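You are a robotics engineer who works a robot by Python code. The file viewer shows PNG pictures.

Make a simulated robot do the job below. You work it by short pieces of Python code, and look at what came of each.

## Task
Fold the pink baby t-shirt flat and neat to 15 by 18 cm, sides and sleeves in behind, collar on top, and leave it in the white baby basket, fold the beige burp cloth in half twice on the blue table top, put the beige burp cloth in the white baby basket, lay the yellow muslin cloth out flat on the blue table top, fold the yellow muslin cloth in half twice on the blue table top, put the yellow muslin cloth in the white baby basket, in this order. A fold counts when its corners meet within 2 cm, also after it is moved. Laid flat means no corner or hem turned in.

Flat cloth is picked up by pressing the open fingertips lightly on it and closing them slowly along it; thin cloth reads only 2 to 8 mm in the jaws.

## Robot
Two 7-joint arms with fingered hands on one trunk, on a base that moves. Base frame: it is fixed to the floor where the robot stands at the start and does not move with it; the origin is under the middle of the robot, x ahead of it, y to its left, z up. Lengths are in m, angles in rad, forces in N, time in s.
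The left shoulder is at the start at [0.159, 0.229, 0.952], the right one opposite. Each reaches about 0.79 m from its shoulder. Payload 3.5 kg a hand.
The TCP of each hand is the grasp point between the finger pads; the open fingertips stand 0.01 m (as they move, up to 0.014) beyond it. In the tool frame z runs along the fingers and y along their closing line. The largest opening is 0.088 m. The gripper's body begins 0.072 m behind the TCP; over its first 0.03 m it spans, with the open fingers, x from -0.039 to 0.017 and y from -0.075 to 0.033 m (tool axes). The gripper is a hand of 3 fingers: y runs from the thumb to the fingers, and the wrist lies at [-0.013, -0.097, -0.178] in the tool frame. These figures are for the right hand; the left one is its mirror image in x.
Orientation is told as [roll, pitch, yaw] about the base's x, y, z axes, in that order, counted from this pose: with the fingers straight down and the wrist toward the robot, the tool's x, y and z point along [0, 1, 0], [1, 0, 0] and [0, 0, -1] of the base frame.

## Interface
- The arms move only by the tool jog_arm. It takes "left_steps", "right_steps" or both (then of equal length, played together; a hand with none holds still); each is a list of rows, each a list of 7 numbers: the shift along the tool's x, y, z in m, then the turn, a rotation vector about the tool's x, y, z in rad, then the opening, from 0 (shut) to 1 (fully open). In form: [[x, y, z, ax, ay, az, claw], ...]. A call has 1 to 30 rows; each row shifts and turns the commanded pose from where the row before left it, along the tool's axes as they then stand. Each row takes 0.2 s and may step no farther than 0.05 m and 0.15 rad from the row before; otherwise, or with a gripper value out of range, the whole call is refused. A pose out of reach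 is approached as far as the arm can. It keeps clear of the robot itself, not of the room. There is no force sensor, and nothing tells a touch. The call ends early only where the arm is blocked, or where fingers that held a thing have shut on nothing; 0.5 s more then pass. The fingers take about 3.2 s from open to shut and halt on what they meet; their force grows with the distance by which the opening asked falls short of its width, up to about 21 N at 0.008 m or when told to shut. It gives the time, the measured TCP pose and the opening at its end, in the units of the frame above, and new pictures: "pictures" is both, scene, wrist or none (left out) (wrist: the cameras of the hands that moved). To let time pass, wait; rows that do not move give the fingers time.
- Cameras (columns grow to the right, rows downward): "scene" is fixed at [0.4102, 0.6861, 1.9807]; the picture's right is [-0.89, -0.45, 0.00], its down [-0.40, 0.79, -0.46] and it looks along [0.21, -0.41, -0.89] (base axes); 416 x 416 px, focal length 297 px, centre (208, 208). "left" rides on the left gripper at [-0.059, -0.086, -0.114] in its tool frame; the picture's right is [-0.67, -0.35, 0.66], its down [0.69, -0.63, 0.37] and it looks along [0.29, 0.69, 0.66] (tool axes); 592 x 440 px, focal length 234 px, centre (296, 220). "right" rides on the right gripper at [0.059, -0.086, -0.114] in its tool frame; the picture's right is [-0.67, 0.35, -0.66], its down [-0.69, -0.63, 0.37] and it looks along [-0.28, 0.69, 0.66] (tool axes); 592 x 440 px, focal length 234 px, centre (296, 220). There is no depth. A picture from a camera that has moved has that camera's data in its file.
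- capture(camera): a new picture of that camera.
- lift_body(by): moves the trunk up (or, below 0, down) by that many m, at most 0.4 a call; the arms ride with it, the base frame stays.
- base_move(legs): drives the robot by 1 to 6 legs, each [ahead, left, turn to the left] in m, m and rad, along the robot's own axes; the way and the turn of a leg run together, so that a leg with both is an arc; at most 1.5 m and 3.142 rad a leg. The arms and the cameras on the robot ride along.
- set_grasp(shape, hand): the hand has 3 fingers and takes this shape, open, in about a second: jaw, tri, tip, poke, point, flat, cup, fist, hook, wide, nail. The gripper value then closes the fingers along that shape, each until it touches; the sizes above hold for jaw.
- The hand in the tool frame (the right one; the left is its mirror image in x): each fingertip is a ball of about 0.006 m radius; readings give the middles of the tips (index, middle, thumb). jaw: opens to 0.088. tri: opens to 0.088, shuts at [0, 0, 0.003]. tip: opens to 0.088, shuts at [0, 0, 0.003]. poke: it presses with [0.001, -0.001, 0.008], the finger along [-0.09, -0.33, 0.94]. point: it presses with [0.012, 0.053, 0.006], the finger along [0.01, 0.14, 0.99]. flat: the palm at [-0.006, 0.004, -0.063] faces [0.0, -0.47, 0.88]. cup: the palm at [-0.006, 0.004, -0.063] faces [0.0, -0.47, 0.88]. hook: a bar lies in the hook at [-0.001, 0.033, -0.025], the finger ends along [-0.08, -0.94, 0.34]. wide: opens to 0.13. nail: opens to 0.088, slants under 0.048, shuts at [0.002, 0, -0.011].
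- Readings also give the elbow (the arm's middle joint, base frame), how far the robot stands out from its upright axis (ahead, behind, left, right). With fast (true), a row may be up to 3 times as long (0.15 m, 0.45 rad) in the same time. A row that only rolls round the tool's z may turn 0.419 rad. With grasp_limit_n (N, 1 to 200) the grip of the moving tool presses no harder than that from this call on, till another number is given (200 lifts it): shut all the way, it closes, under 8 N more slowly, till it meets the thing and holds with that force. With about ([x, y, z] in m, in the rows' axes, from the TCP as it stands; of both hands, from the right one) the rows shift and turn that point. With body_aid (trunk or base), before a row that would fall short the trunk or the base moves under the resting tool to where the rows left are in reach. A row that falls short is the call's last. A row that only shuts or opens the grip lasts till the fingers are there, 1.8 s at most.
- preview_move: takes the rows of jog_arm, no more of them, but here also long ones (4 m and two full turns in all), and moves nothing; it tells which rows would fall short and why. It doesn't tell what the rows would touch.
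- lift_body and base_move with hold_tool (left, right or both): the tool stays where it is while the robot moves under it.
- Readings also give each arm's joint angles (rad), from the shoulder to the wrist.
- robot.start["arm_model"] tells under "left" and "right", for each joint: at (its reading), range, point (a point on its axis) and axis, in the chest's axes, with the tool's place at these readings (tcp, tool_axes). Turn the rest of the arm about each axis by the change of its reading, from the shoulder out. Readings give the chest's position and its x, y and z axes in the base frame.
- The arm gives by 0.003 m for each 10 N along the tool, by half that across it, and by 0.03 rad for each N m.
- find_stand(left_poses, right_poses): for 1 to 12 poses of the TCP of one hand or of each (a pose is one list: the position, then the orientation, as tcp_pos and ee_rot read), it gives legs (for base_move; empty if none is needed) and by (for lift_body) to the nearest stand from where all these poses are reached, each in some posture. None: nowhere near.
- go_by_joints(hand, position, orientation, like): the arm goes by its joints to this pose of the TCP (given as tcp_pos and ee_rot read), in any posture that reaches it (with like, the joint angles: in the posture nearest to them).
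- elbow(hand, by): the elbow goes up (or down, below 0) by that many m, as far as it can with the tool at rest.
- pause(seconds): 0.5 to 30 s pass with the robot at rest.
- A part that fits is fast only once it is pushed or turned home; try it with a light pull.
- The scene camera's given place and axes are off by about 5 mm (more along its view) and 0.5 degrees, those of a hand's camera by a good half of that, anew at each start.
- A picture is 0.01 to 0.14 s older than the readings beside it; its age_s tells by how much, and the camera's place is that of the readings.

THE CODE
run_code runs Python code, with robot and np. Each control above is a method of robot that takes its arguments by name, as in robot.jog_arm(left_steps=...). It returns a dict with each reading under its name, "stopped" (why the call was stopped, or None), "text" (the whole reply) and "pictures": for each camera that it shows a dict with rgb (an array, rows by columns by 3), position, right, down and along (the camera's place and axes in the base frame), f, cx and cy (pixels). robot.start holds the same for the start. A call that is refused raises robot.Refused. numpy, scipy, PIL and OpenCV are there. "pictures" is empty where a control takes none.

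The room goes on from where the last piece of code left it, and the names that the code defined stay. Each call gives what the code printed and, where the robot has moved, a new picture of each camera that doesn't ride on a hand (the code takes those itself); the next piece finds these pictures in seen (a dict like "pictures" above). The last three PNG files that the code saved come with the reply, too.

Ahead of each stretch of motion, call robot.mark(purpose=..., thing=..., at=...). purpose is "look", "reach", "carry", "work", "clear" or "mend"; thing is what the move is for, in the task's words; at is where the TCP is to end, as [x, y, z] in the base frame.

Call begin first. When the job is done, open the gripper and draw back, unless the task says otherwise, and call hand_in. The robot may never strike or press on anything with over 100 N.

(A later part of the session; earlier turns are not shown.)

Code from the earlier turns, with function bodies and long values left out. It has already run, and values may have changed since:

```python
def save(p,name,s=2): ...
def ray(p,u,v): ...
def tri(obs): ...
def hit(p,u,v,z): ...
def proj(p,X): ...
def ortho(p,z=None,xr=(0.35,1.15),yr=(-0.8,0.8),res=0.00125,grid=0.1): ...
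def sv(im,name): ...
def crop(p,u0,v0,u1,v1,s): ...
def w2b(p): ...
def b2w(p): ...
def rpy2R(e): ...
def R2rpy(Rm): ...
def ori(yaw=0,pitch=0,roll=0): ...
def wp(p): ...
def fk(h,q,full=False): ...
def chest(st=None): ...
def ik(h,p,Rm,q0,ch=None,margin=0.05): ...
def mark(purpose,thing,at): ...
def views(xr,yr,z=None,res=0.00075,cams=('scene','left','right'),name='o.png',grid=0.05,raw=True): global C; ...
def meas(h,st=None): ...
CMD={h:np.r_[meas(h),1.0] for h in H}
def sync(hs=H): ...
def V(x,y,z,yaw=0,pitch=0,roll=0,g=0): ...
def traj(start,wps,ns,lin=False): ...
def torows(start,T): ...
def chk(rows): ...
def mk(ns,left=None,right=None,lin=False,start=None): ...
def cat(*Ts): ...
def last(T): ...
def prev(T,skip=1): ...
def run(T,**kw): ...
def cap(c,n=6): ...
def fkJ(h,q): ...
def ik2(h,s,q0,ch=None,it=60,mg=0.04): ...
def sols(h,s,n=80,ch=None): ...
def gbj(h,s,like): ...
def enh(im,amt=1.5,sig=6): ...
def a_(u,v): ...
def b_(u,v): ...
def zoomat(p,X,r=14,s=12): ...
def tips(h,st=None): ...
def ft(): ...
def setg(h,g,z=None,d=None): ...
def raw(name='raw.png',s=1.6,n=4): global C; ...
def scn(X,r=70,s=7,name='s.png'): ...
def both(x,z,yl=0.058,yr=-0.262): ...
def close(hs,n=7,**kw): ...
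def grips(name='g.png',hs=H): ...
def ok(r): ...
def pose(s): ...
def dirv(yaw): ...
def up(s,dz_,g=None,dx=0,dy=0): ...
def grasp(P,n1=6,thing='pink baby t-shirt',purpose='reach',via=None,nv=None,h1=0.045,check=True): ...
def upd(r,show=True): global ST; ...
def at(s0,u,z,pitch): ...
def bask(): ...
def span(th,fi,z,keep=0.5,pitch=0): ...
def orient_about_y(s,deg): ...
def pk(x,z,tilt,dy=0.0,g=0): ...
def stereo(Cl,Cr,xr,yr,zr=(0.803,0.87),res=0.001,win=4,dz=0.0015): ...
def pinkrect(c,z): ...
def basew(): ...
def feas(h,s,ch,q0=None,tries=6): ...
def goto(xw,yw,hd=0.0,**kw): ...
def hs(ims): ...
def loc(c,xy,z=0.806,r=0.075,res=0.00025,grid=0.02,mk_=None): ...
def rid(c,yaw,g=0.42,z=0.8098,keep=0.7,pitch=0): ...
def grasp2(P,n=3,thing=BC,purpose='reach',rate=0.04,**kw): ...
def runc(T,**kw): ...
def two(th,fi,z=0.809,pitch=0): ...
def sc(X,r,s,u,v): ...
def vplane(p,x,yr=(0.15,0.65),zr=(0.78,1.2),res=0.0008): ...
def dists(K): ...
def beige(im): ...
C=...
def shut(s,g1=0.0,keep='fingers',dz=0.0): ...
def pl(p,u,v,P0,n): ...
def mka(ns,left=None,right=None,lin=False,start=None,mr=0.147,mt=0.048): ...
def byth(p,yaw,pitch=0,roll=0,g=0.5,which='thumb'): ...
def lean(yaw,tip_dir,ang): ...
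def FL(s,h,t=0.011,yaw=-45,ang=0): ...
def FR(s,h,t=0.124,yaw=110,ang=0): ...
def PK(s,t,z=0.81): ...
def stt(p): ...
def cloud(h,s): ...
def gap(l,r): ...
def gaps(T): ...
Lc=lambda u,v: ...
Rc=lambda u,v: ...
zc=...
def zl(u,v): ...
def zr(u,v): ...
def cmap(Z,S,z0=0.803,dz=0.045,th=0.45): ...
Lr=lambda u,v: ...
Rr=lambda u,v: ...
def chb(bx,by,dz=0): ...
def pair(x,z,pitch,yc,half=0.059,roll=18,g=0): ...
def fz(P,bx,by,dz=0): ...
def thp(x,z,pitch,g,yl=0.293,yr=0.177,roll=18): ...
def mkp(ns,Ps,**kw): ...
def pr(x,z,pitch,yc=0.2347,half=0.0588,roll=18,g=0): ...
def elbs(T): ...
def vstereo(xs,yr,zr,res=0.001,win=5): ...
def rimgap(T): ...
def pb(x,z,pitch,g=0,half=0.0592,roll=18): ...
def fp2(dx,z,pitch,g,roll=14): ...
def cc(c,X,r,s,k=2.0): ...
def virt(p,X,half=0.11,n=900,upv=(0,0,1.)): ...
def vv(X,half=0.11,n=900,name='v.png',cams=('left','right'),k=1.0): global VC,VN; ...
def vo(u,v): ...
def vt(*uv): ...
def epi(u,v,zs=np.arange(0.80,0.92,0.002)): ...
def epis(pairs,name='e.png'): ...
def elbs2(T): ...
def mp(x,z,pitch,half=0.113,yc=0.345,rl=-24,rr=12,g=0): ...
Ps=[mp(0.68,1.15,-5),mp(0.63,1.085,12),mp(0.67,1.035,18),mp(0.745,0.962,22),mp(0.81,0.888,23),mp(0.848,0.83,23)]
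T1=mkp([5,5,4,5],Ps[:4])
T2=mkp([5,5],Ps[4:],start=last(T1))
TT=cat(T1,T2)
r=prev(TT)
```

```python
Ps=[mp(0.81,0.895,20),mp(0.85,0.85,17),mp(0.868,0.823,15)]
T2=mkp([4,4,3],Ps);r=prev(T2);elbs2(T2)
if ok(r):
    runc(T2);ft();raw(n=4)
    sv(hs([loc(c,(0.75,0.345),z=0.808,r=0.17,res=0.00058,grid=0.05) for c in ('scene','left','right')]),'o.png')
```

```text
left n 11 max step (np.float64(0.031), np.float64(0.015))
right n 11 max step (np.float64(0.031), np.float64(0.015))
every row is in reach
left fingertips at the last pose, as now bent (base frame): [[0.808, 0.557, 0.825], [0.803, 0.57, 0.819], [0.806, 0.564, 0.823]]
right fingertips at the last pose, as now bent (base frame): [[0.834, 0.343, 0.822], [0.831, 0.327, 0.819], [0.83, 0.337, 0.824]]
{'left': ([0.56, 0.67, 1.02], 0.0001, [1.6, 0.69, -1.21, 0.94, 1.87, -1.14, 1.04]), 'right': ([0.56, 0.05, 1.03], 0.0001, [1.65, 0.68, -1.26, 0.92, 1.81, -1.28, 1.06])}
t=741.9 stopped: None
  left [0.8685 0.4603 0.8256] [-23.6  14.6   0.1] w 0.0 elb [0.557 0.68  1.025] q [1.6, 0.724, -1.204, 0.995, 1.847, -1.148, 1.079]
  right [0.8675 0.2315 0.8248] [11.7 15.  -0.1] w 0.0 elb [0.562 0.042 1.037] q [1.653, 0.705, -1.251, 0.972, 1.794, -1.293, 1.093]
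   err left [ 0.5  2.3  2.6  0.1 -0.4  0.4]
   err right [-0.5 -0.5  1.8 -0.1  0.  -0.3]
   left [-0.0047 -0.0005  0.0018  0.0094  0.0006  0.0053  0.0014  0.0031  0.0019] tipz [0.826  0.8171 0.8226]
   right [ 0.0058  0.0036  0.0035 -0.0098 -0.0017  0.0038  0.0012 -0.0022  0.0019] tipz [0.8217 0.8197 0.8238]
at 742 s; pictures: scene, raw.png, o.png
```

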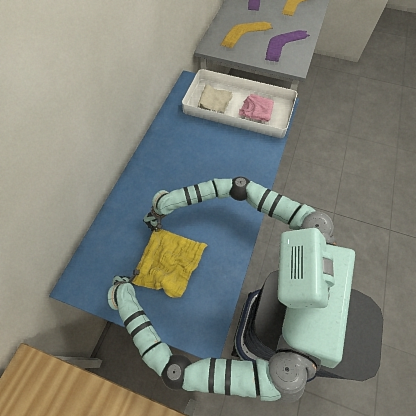

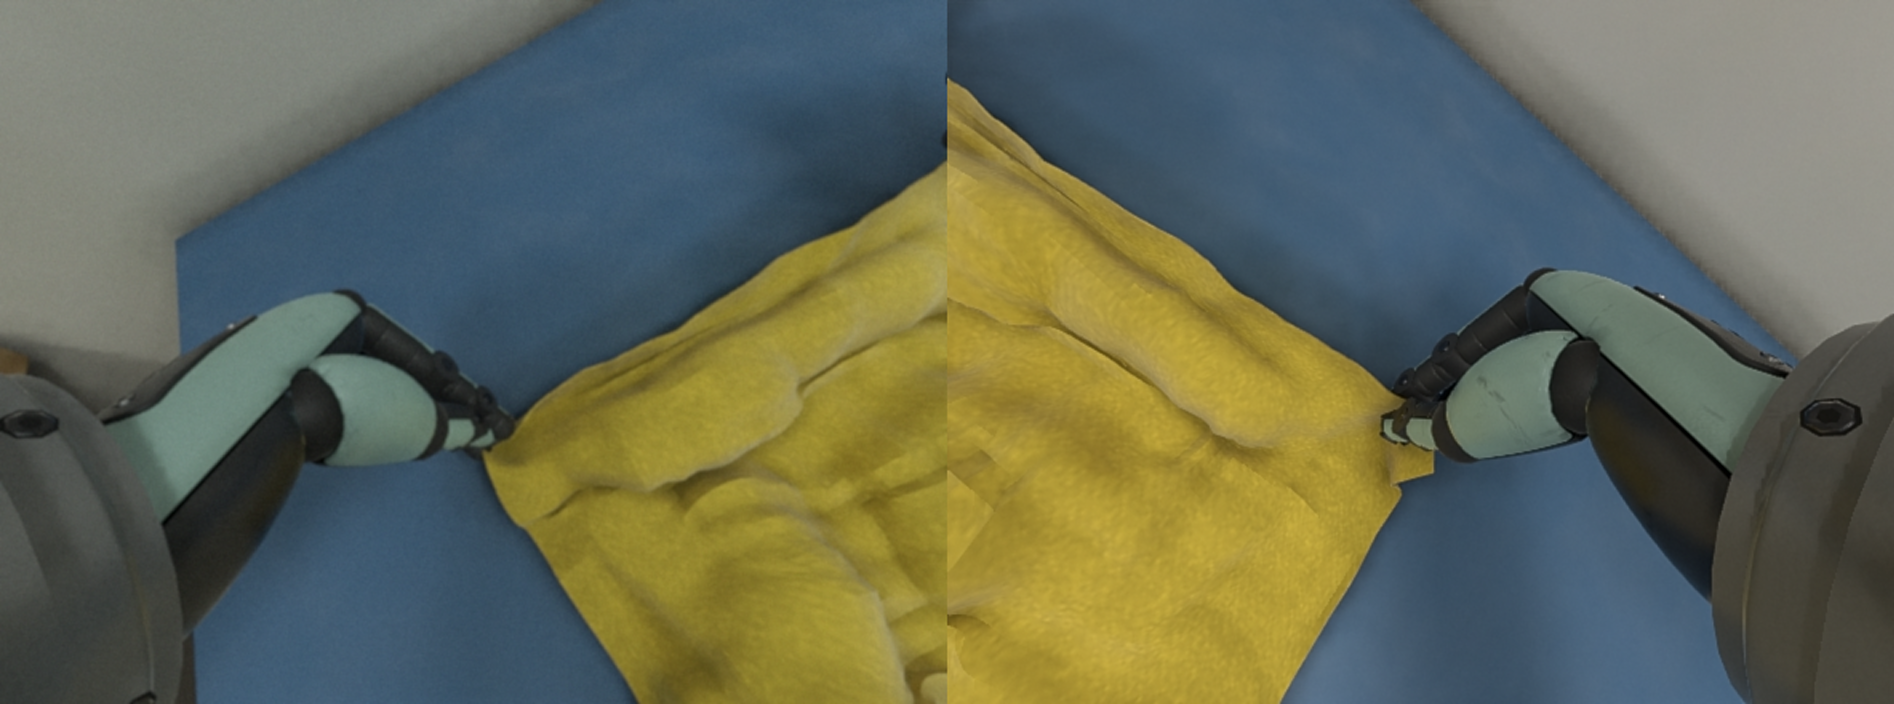

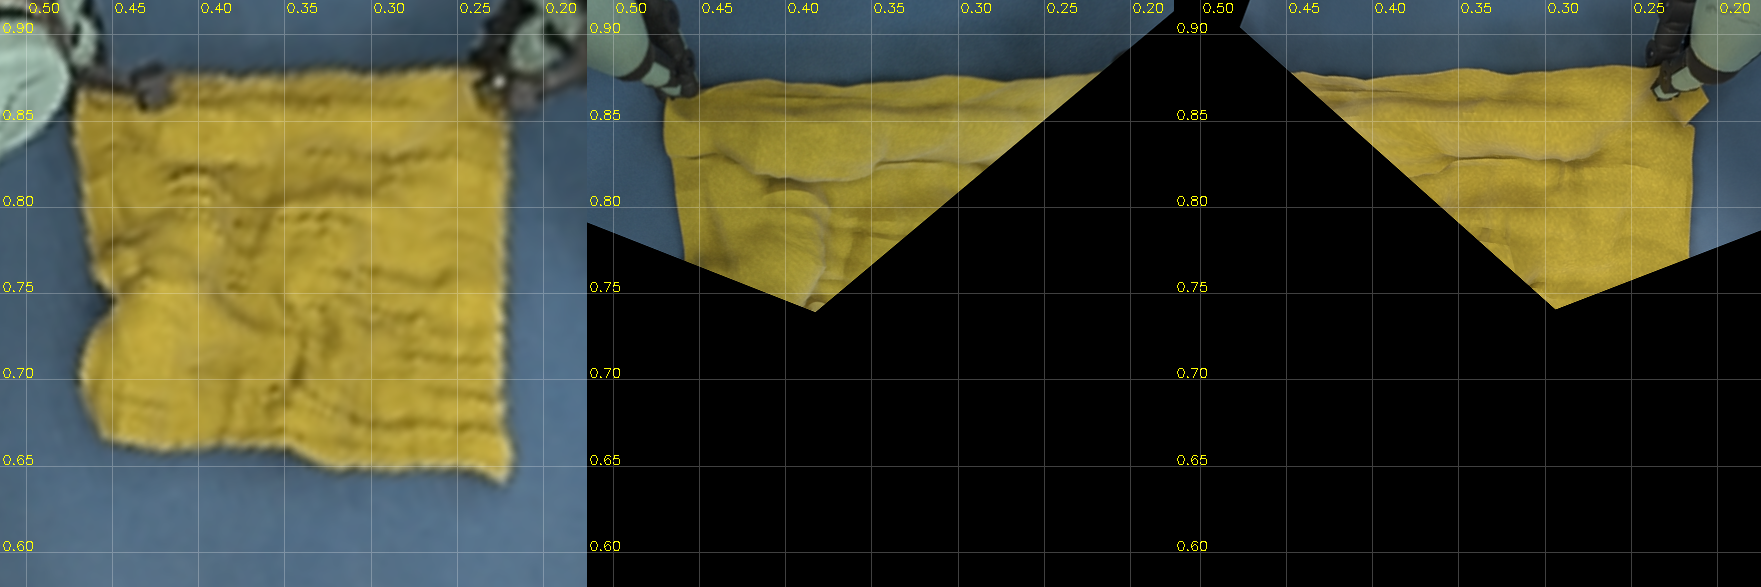

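```python
s0=CMD['left'].copy();tp=s0[:3]+ori(*s0[3:6])@np.array([0,-0.006,0.0025]);print(tp)
o1=byth(tp+[0.004,0,0.001],0,8,-22,0.25);o2=byth(tp+[0.002,0,0.03],-3,4,-16,0.3)
h1=V(0.69,0.455,0.885,-40,-3,0,0.25)
T=mka([4,2,6],left=[o1,o2,h1]);gaps(T);r=prev(T);elbs2(T)
if ok(r):
    mark('work','yellow muslin cloth',h1[:3]);runc(T);raw(n=6)
    sv(hs([loc(c,(0.75,0.345),z=0.808,r=0.17,res=0.00058,grid=0.05) for c in ('scene','left','right')]),'o.png')
```

```text
[0.8616 0.457  0.8223]
min gap 0.135 at row 5
left n 13 max step (np.float64(0.041), np.float64(0.138))
every row is in reach
left fingertips at the last pose, as now bent (base frame): [[0.625, 0.533, 0.884], [0.635, 0.545, 0.882], [0.632, 0.537, 0.885]]
{'left': ([0.56, 0.67, 1.02], 0.0002, [1.61, 1.19, -1.24, 2.07, 1.49, -1.07, 0.98])}
t=745.0 stopped: None
  left [0.6899 0.4569 0.8865] [  0.2  -3.1 -39.9] w 0.0214 elb [0.49  0.794 1.085] q [1.639, 1.21, -1.271, 2.087, 1.482, -1.063, 0.997]
  right [0.8676 0.2316 0.8247] [11.7 15.  -0.1] w 0.0 elb [0.562 0.042 1.036] q [1.653, 0.703, -1.25, 0.969, 1.794, -1.293, 1.091]
   err left [-0.1  1.9  1.5  0.1 -0.1  0.2]
at 745 s; pictures: scene, raw.png, o.png
```

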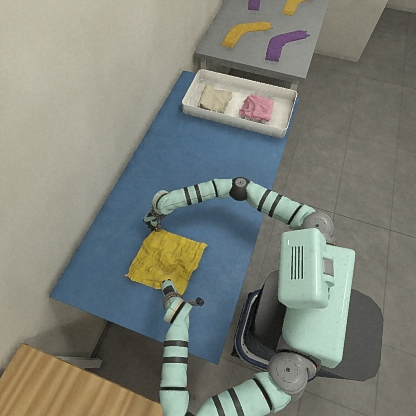

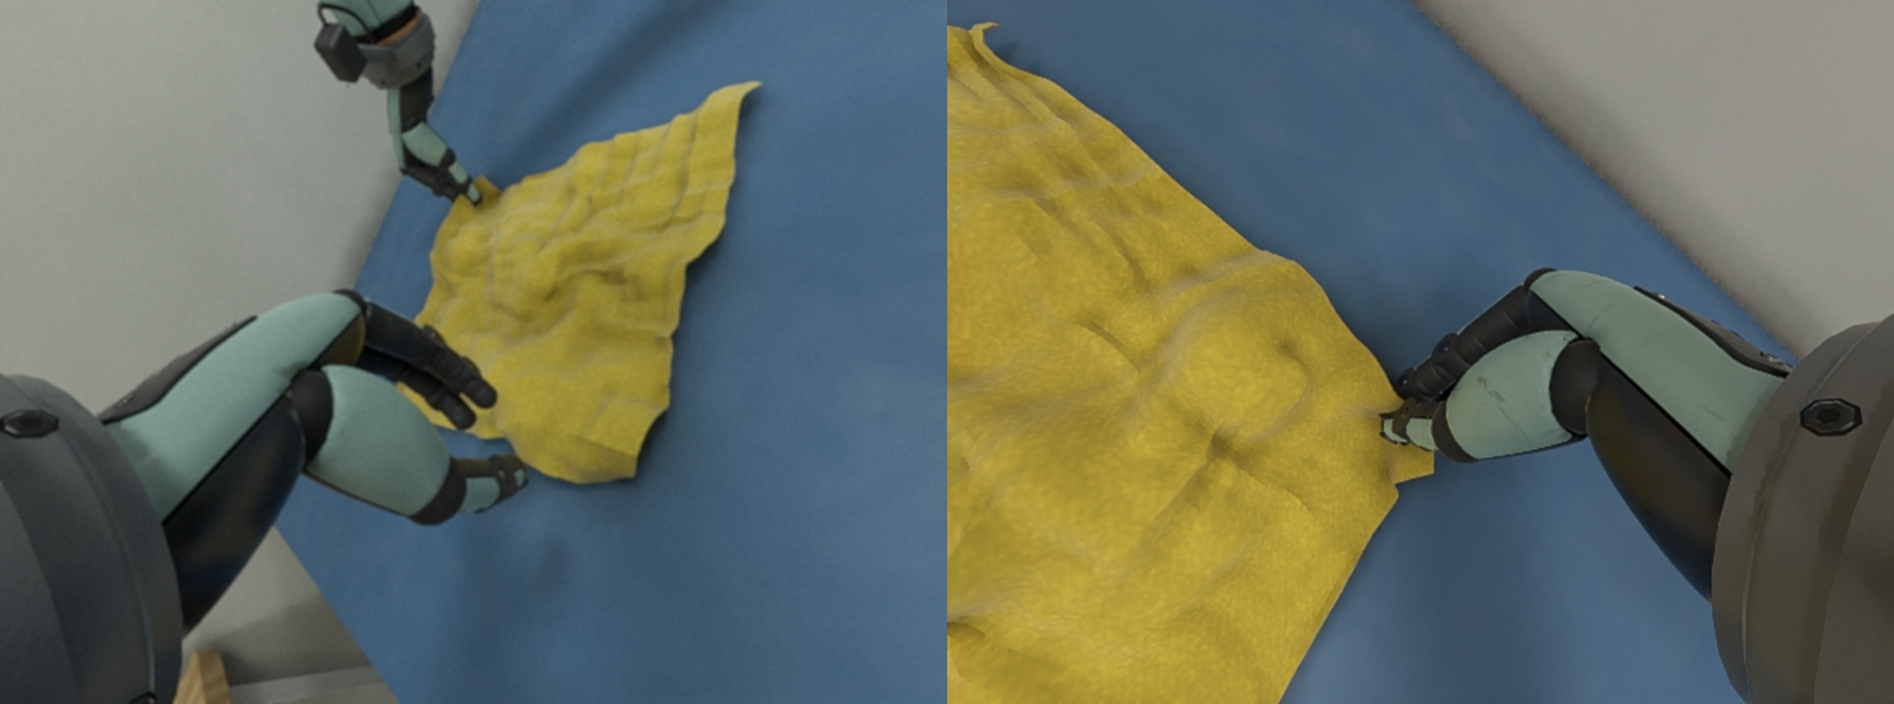

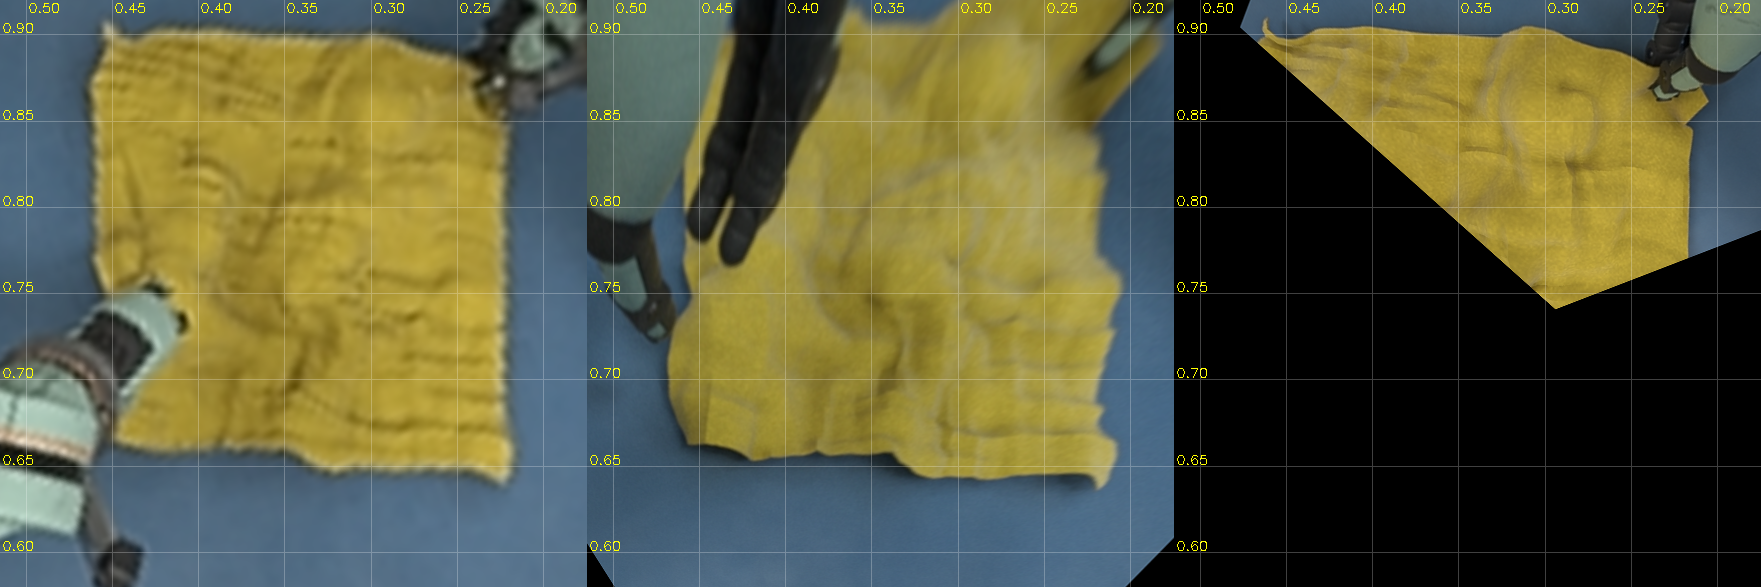

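```python
import inspect
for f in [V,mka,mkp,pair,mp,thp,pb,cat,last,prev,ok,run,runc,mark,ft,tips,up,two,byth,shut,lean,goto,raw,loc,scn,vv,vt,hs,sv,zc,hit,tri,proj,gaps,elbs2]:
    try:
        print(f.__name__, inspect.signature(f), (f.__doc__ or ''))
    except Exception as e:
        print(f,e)
print(CMD)
raw()
```

```text
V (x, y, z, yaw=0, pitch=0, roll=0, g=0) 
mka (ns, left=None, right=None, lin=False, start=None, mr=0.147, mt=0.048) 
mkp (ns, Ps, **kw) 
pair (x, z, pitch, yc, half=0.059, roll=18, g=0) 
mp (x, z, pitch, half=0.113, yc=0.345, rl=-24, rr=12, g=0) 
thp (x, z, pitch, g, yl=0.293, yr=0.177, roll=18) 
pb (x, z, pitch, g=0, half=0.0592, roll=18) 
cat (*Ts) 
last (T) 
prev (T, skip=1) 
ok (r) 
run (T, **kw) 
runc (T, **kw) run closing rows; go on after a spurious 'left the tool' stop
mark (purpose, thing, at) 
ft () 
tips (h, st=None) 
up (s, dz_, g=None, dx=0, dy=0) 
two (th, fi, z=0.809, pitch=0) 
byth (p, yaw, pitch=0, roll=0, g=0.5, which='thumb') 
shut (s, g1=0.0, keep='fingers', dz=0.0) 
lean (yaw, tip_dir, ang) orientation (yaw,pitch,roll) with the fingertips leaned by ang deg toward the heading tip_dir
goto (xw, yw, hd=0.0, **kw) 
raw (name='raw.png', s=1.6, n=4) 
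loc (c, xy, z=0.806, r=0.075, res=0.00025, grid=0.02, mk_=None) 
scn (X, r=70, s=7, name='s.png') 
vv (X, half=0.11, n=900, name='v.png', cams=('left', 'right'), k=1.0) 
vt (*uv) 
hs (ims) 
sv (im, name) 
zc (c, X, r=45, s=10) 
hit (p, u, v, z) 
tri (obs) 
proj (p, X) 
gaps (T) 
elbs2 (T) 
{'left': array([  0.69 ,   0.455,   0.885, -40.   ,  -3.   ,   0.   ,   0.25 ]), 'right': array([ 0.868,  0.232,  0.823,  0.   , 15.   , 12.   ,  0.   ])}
at 745 s; pictures: raw.png
```

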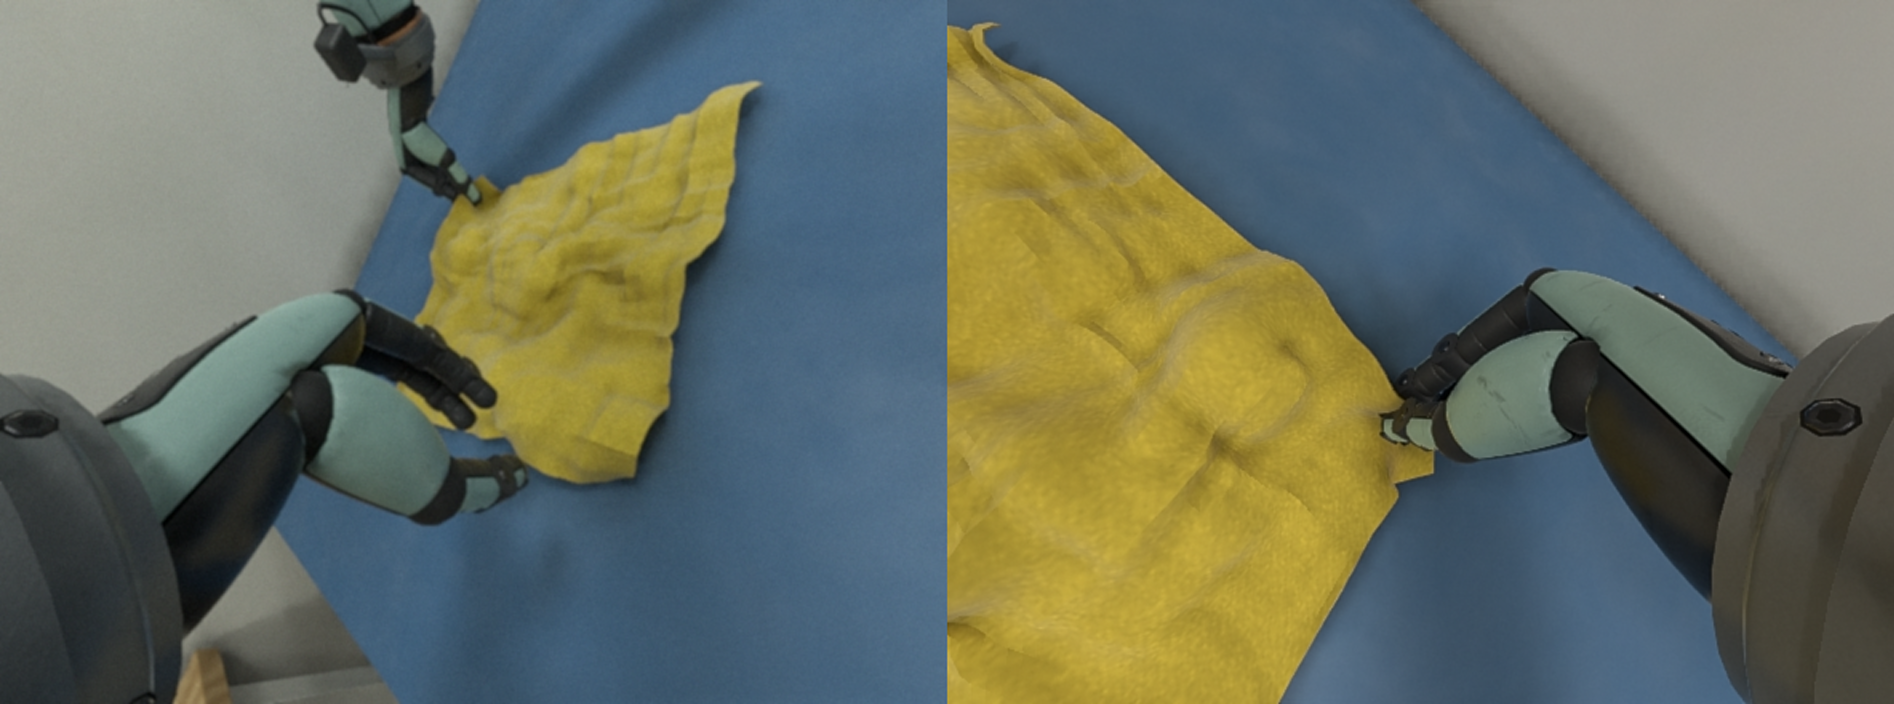

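```python
print(C.keys())
a=loc('left',(0.77,0.345),z=0.808,r=0.18,res=0.0005,grid=0.05)
b=loc('right',(0.77,0.345),z=0.808,r=0.18,res=0.0005,grid=0.05)
sv(hs([a,b]),'l.png')
scn([0.77,0.345,0.803])
ft()
```

```text
dict_keys(['scene', 'left', 'right'])
   left [-0.0057  0.0163  0.004   0.0098  0.0168  0.003   0.0003 -0.0183  0.0025] tipz [0.8834 0.8844 0.883 ]
   right [ 0.0058  0.0036  0.0035 -0.0098 -0.0017  0.0038  0.0012 -0.0022  0.0019] tipz [0.8216 0.8196 0.8237]
at 745 s; pictures: l.png, s.png
```

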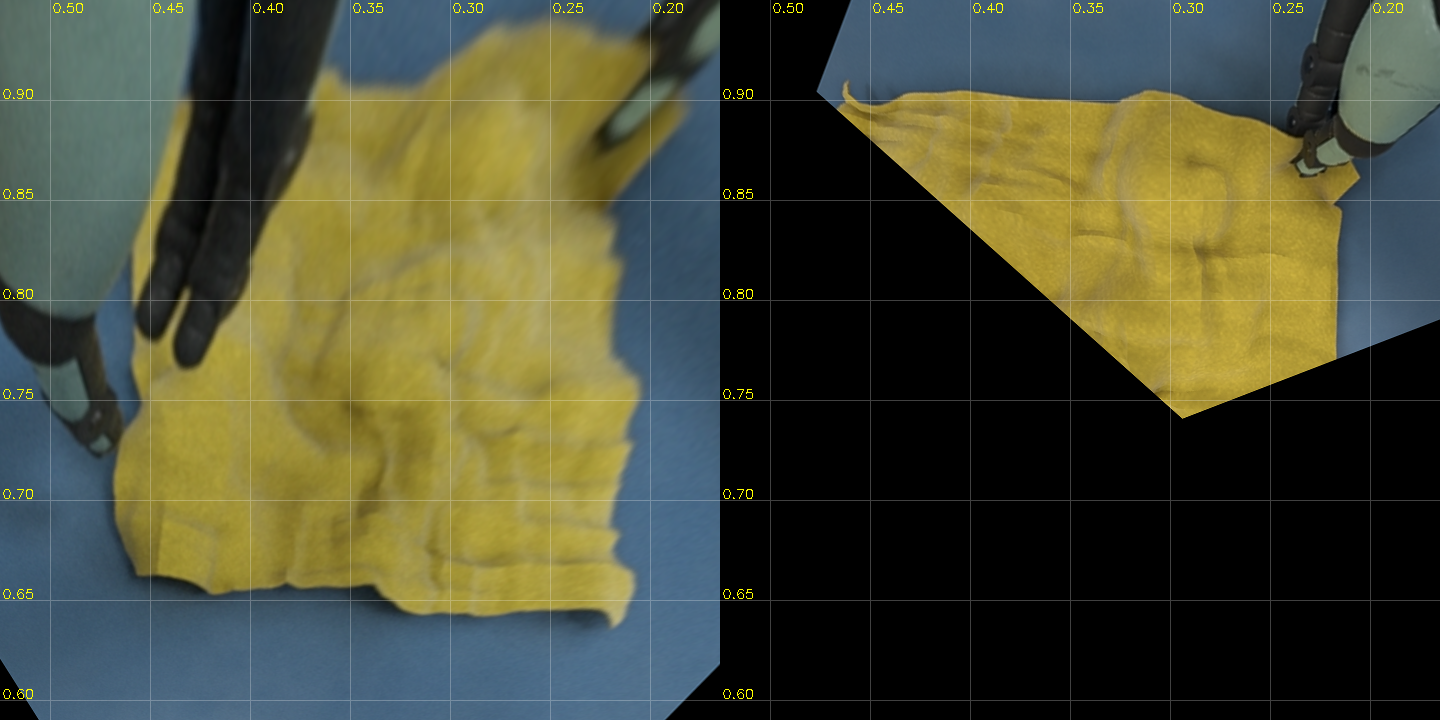

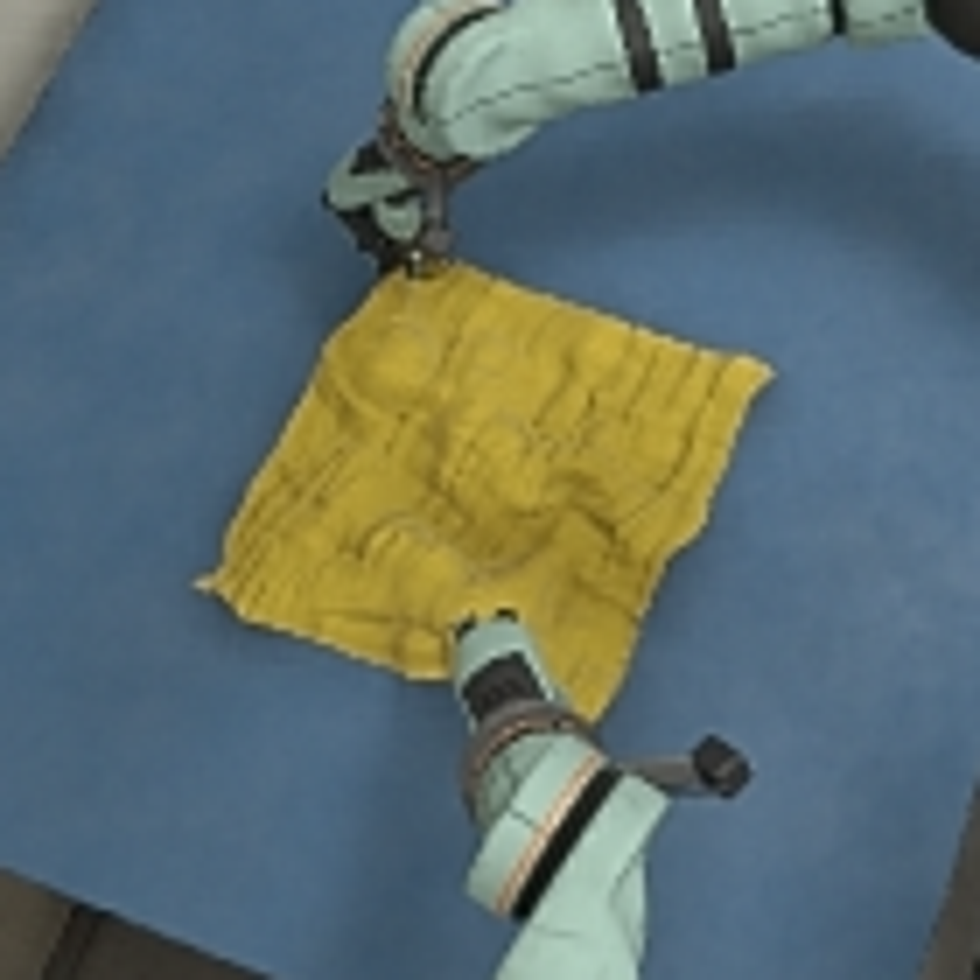

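```python
p1=V(0.686,0.436,0.8095,-40,-3,0,0.25)
p2=up(p1,0,dx=-0.014,dy=0.016)
T=cat(mka([4,3],left=[up(p1,0.02),p1]),mka([1,5],left=[p1,p2],lin=True,start={'left':p1,'right':CMD['right']}))
r=prev(T)
if ok(r):
    mark('work','yellow muslin cloth',p2[:3]);run(T);raw();ft()
    a=loc('left',(0.77,0.345),z=0.808,r=0.18,res=0.0005,grid=0.05)
    b=loc('right',(0.77,0.345),z=0.808,r=0.18,res=0.0005,grid=0.05)
    sv(hs([a,b]),'l.png');scn([0.77,0.345,0.803])
```

```text
left n 13 max step (np.float64(0.02), np.float64(0.0))
every row is in reach
left fingertips at the last pose, as now bent (base frame): [[0.623, 0.52, 0.807], [0.631, 0.532, 0.809], [0.597, 0.543, 0.807]]
t=747.9 stopped: None
  left [0.6719 0.4544 0.8112] [  0.1  -3.  -39.8] w 0.0223 elb [0.491 0.795 1.038] q [1.459, 1.152, -1.304, 2.124, 1.197, -1.011, 1.1]
  right [0.8673 0.2314 0.825 ] [11.7 15.  -0.1] w 0.0 elb [0.562 0.042 1.037] q [1.653, 0.703, -1.25, 0.969, 1.794, -1.293, 1.091]
   err left [-0.1  2.4  1.7  0.2  0.   0.1]
   left [-0.0057  0.0163  0.004   0.0098  0.0168  0.003   0.0003 -0.0176  0.0027] tipz [0.808  0.8091 0.8076]
   right [ 0.0058  0.0036  0.0035 -0.0098 -0.0017  0.0038  0.0012 -0.0022  0.0019] tipz [0.8219 0.8199 0.824 ]
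at 748 s; pictures: scene, raw.png, l.png, s.png
```

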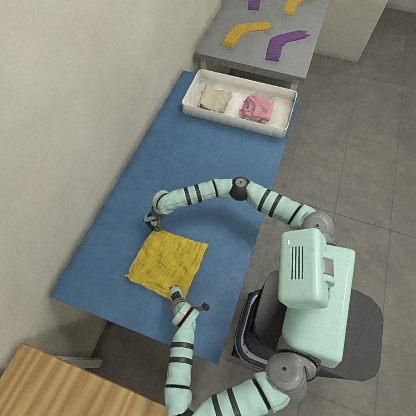

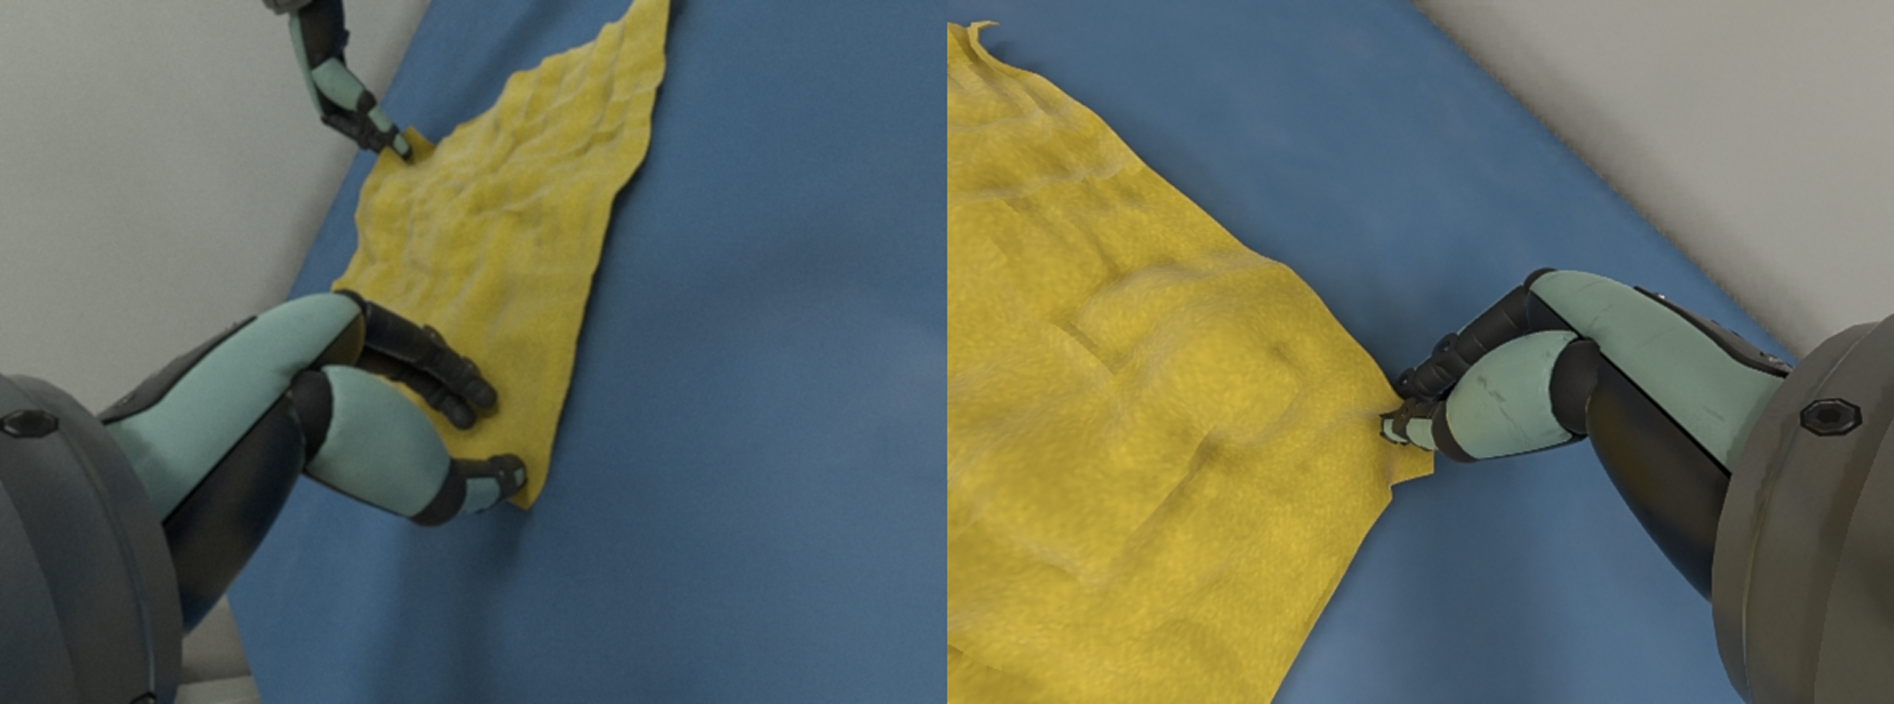

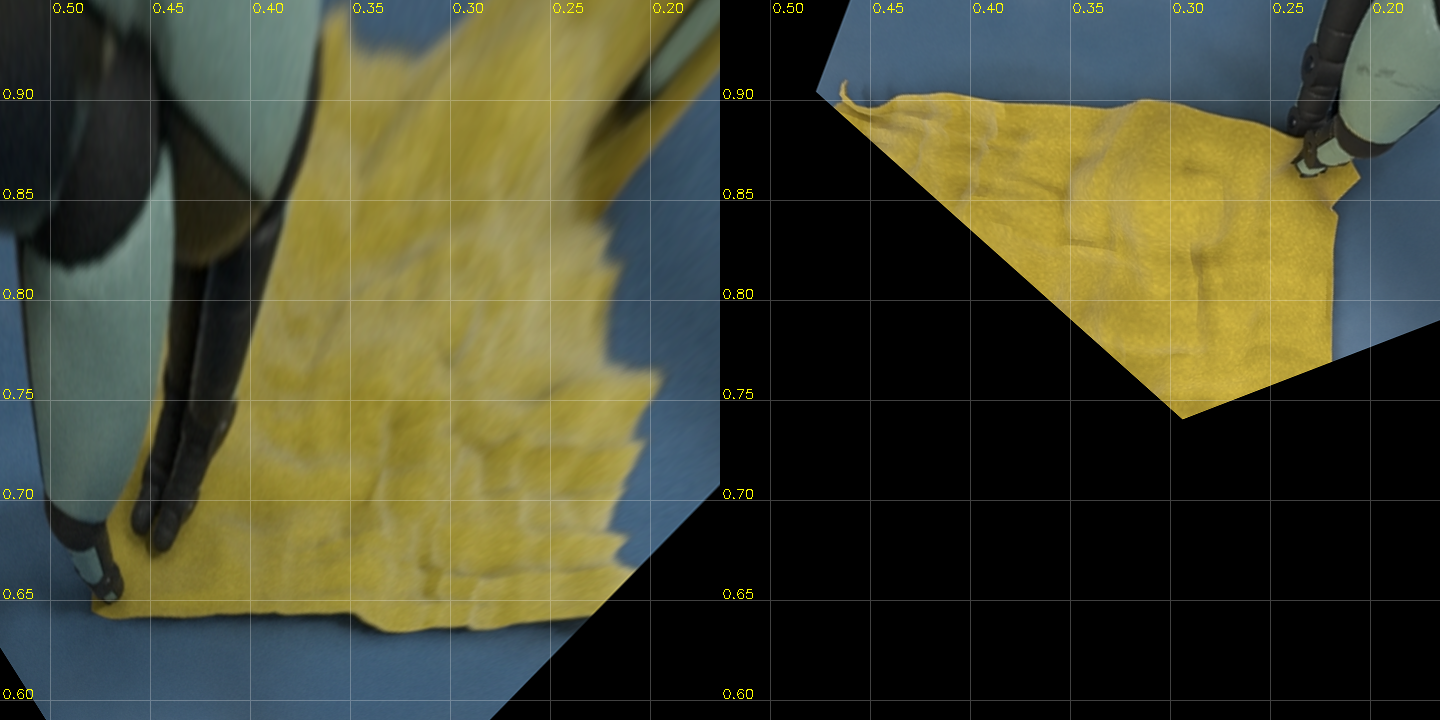

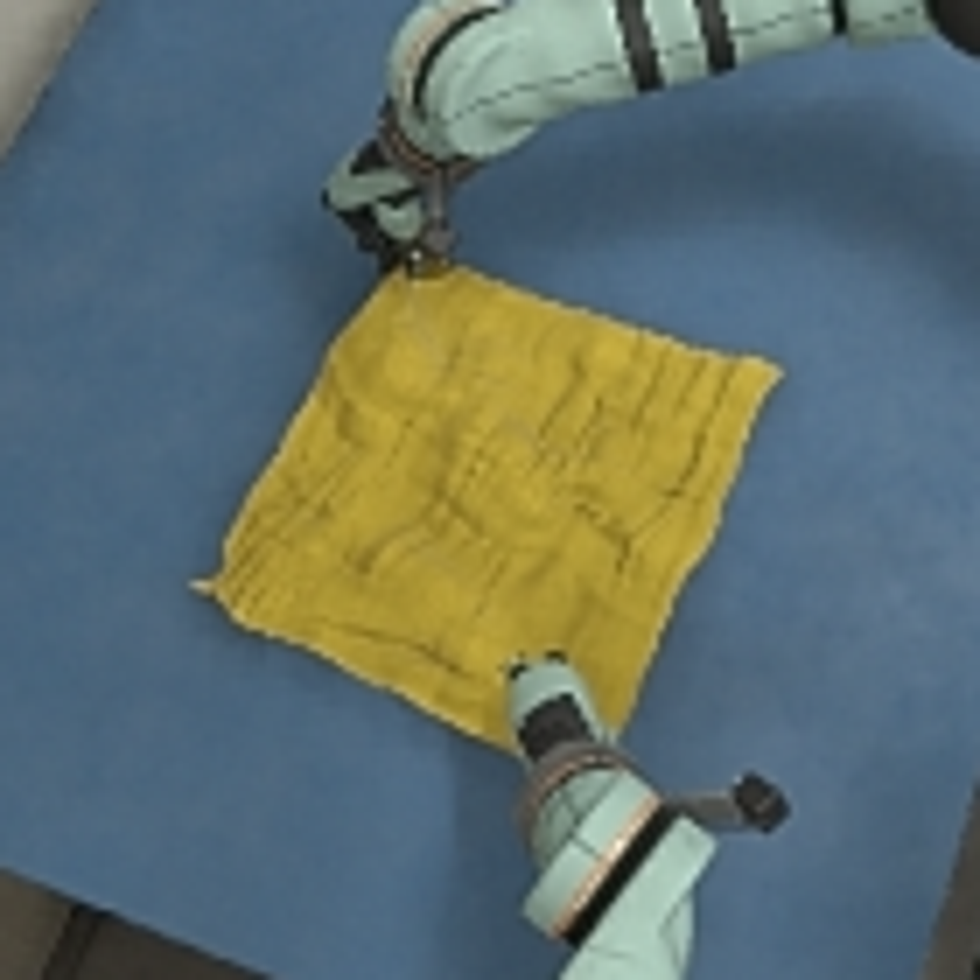

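```python
q1=V(0.881,0.235,0.819,0,13,11,0)
Rm=ori(0,13,11);th=q1[:3]+Rm@np.array([0,-0.006,0.0025]);print(th)
q2=byth([th[0],th[1],0.816],0,8,8,0.2)
q3=byth([th[0],th[1],0.811],0,3,5,0.45)
T=mka([3,4,4],right=[q1,q2,q3],lin=True)
r=prev(T)
if ok(r):
    mark('work','yellow muslin cloth',q3[:3]);runc(T);raw();ft()
    b=loc('right',(0.85,0.26),z=0.808,r=0.09,res=0.00025,grid=0.02)
    sv(b,'l.png');scn([0.77,0.345,0.803])
```

```text
[0.8746 0.2355 0.818 ]
right n 11 max step (np.float64(0.005), np.float64(0.025))
every row is in reach
right fingertips at the last pose, as now bent (base frame): [[0.866, 0.349, 0.811], [0.863, 0.333, 0.809], [0.862, 0.343, 0.812]]
t=750.6 stopped: None
  left [0.6721 0.4545 0.8114] [  0.1  -3.  -39.8] w 0.0212 elb [0.491 0.795 1.039] q [1.461, 1.152, -1.304, 2.124, 1.199, -1.011, 1.098]
  right [0.8995 0.2339 0.8141] [ 4.8  2.8 -0.2] w 0.0378 elb [0.565 0.054 1.032] q [1.656, 0.665, -1.321, 0.983, 1.492, -1.119, 1.141]
   err right [-1.  -1.4  2.  -0.2 -0.2 -0.2]
   left [-0.0057  0.0163  0.004   0.0098  0.0168  0.003  -0.0009 -0.0175  0.0033] tipz [0.8082 0.8093 0.8072]
   right [ 0.0045  0.0259  0.0032 -0.0093  0.0243  0.0034 -0.0006 -0.0258  0.0023] tipz [0.81   0.8087 0.813 ]
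at 751 s; pictures: scene, raw.png, l.png, s.png
```

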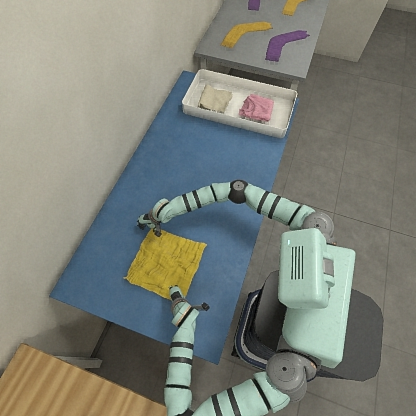

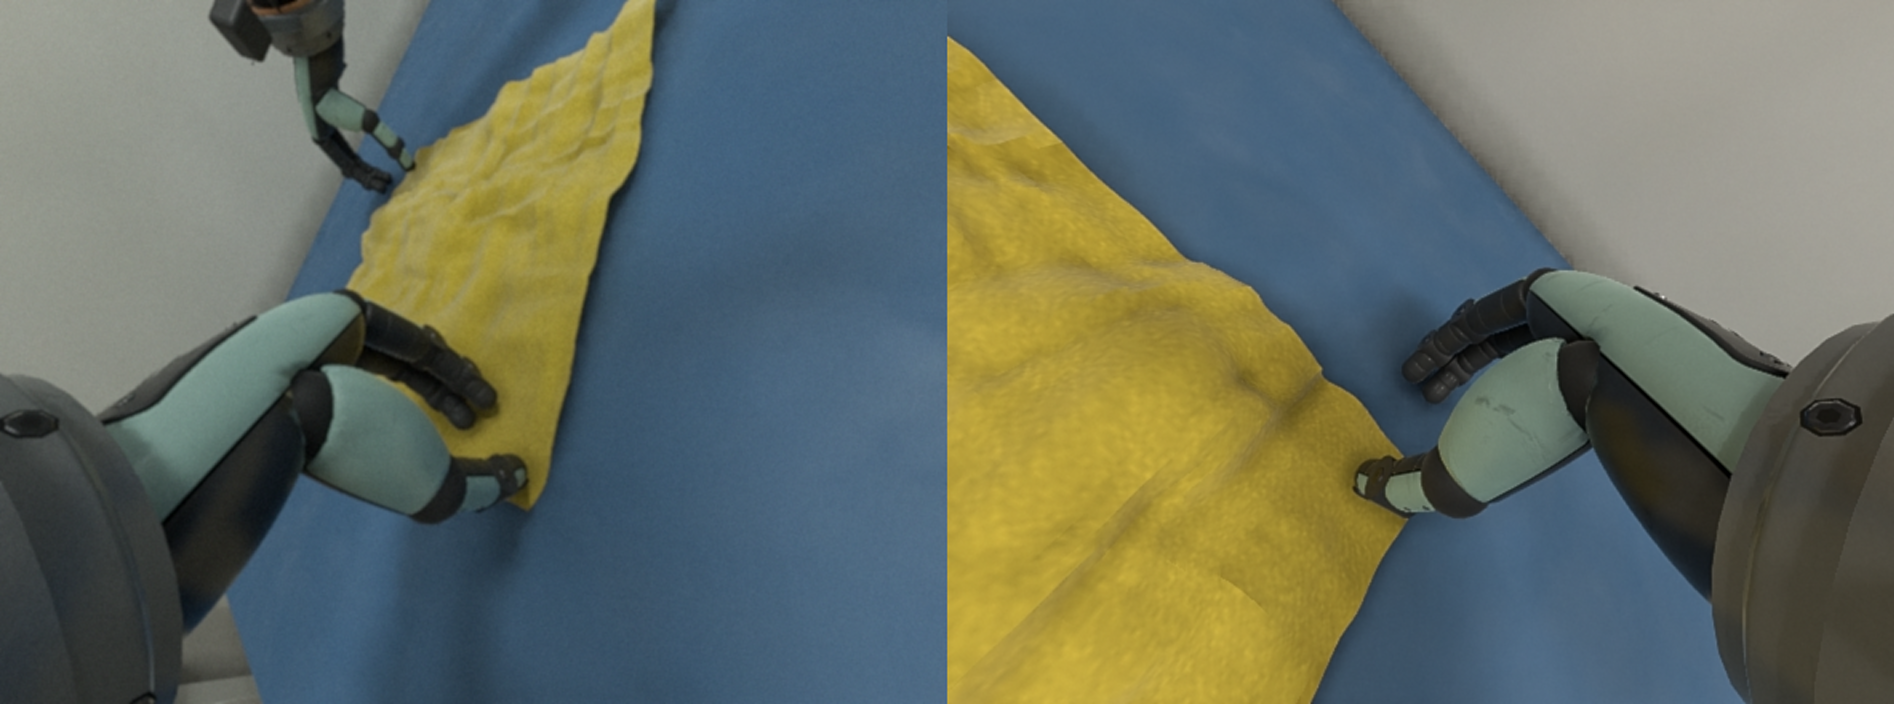

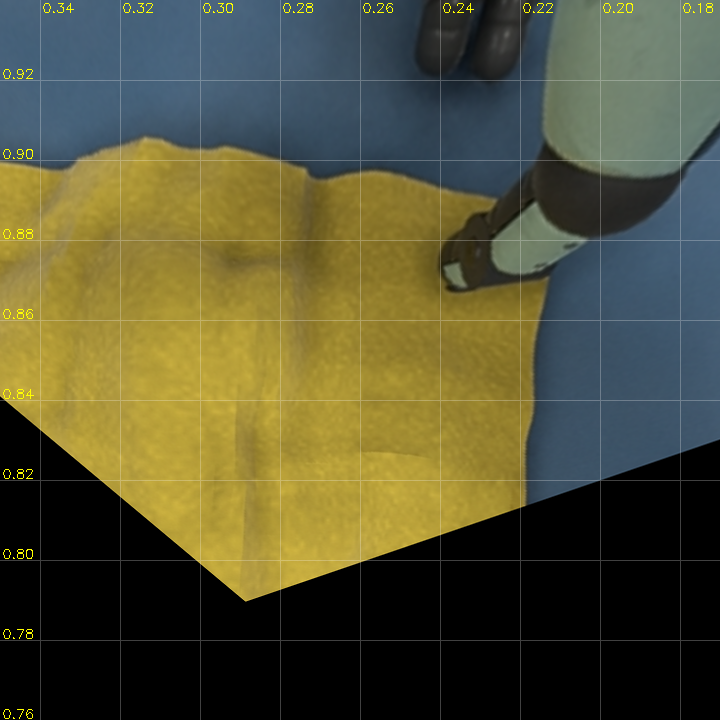

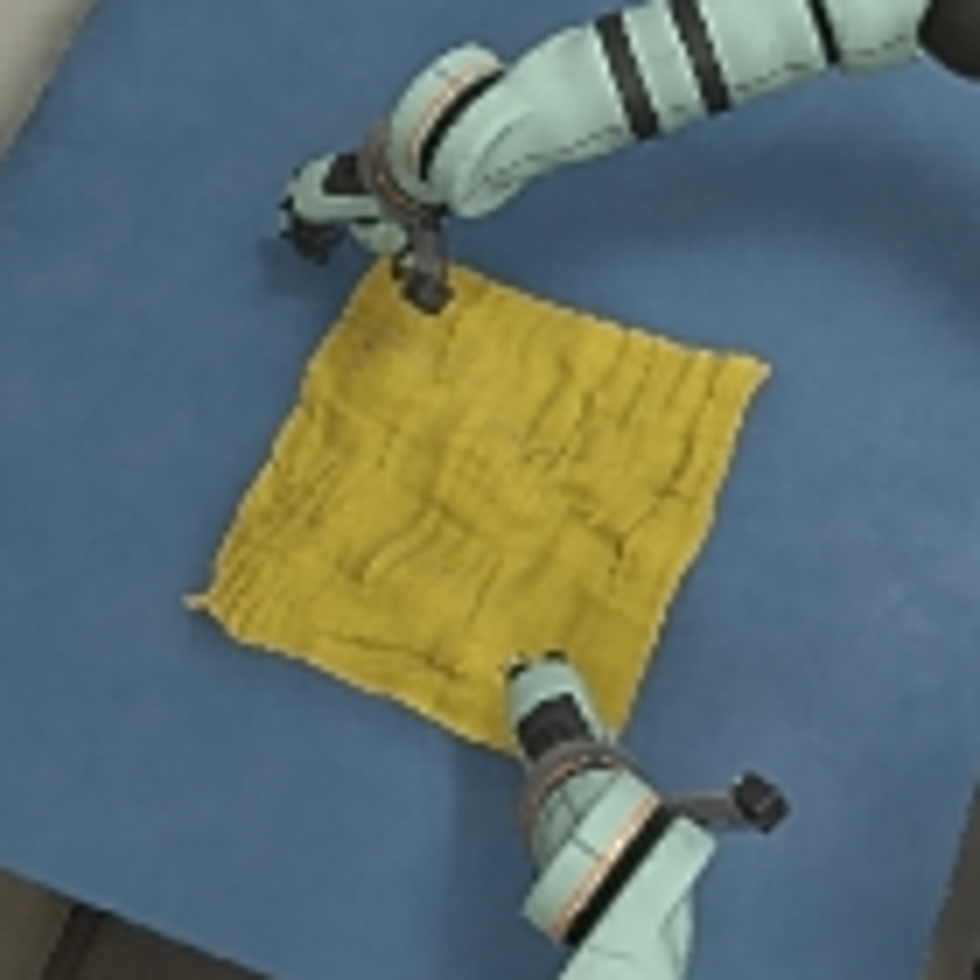

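```python
L0=CMD['left'].copy();R0_=CMD['right'].copy()
Lh=V(0.865,0.462,0.865,0,-5,0,0.25);Rh=V(0.672,0.240,0.865,35,-3,0,0.25)
T=mka([3,8],left=[up(L0,0.04,dx=0.005),Lh],right=[up(R0_,0.04,dx=-0.005),Rh])
gaps(T);elbs2(T);r=prev(T)
if ok(r):
    mark('reach','yellow muslin cloth',Lh[:3]);run(T);raw();ft()
    a=loc('left',(0.88,0.45),z=0.808,r=0.09,res=0.00025,grid=0.02)
    b=loc('right',(0.67,0.25),z=0.808,r=0.09,res=0.00025,grid=0.02)
    sv(hs([a,b]),'l.png');scn([0.77,0.345,0.803])
```

```text
min gap 0.129 at row 8
{'left': ([0.49, 0.79, 1.04], 0.0003, [1.7, 0.77, -1.33, 1.34, 1.31, -1.28, 1.47]), 'right': ([0.57, 0.06, 1.03], 0.0003, [1.56, 1.25, -1.27, 2.17, 1.35, -1.09, 1.17])}
left n 11 max step (np.float64(0.034), np.float64(0.128))
right n 11 max step (np.float64(0.041), np.float64(0.115))
every row is in reach
left fingertips at the last pose, as now bent (base frame): [[0.82, 0.564, 0.865], [0.818, 0.578, 0.866], [0.784, 0.565, 0.863]]
right fingertips at the last pose, as now bent (base frame): [[0.653, 0.341, 0.864], [0.661, 0.33, 0.864], [0.618, 0.302, 0.862]]
t=753.8 stopped: None
  left [0.865  0.4643 0.8671] [ 0.6 -5.3  0.2] w 0.0208 elb [0.556 0.689 1.059] q [1.716, 0.796, -1.328, 1.377, 1.309, -1.314, 1.492]
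  right [0.6711 0.2392 0.866 ] [-0.3 -3.2 34.8] w 0.021 elb [ 0.481 -0.096  1.08 ] q [1.604, 1.265, -1.302, 2.203, 1.342, -1.091, 1.199]
   err left [ 0.   2.3  2.1  0.2 -0.3  0.6]
   err right [-0.9 -0.8  1.  -0.2 -0.2 -0.3]
   left [-0.0057  0.0163  0.004   0.0098  0.0168  0.003  -0.0009 -0.0175  0.0033] tipz [0.8646 0.8658 0.8622]
   right [ 0.0047  0.0158  0.0033 -0.0085  0.0168  0.0023  0.     -0.0185  0.0032] tipz [0.8636 0.8647 0.8618]
at 754 s; pictures: scene, raw.png, l.png, s.png
```

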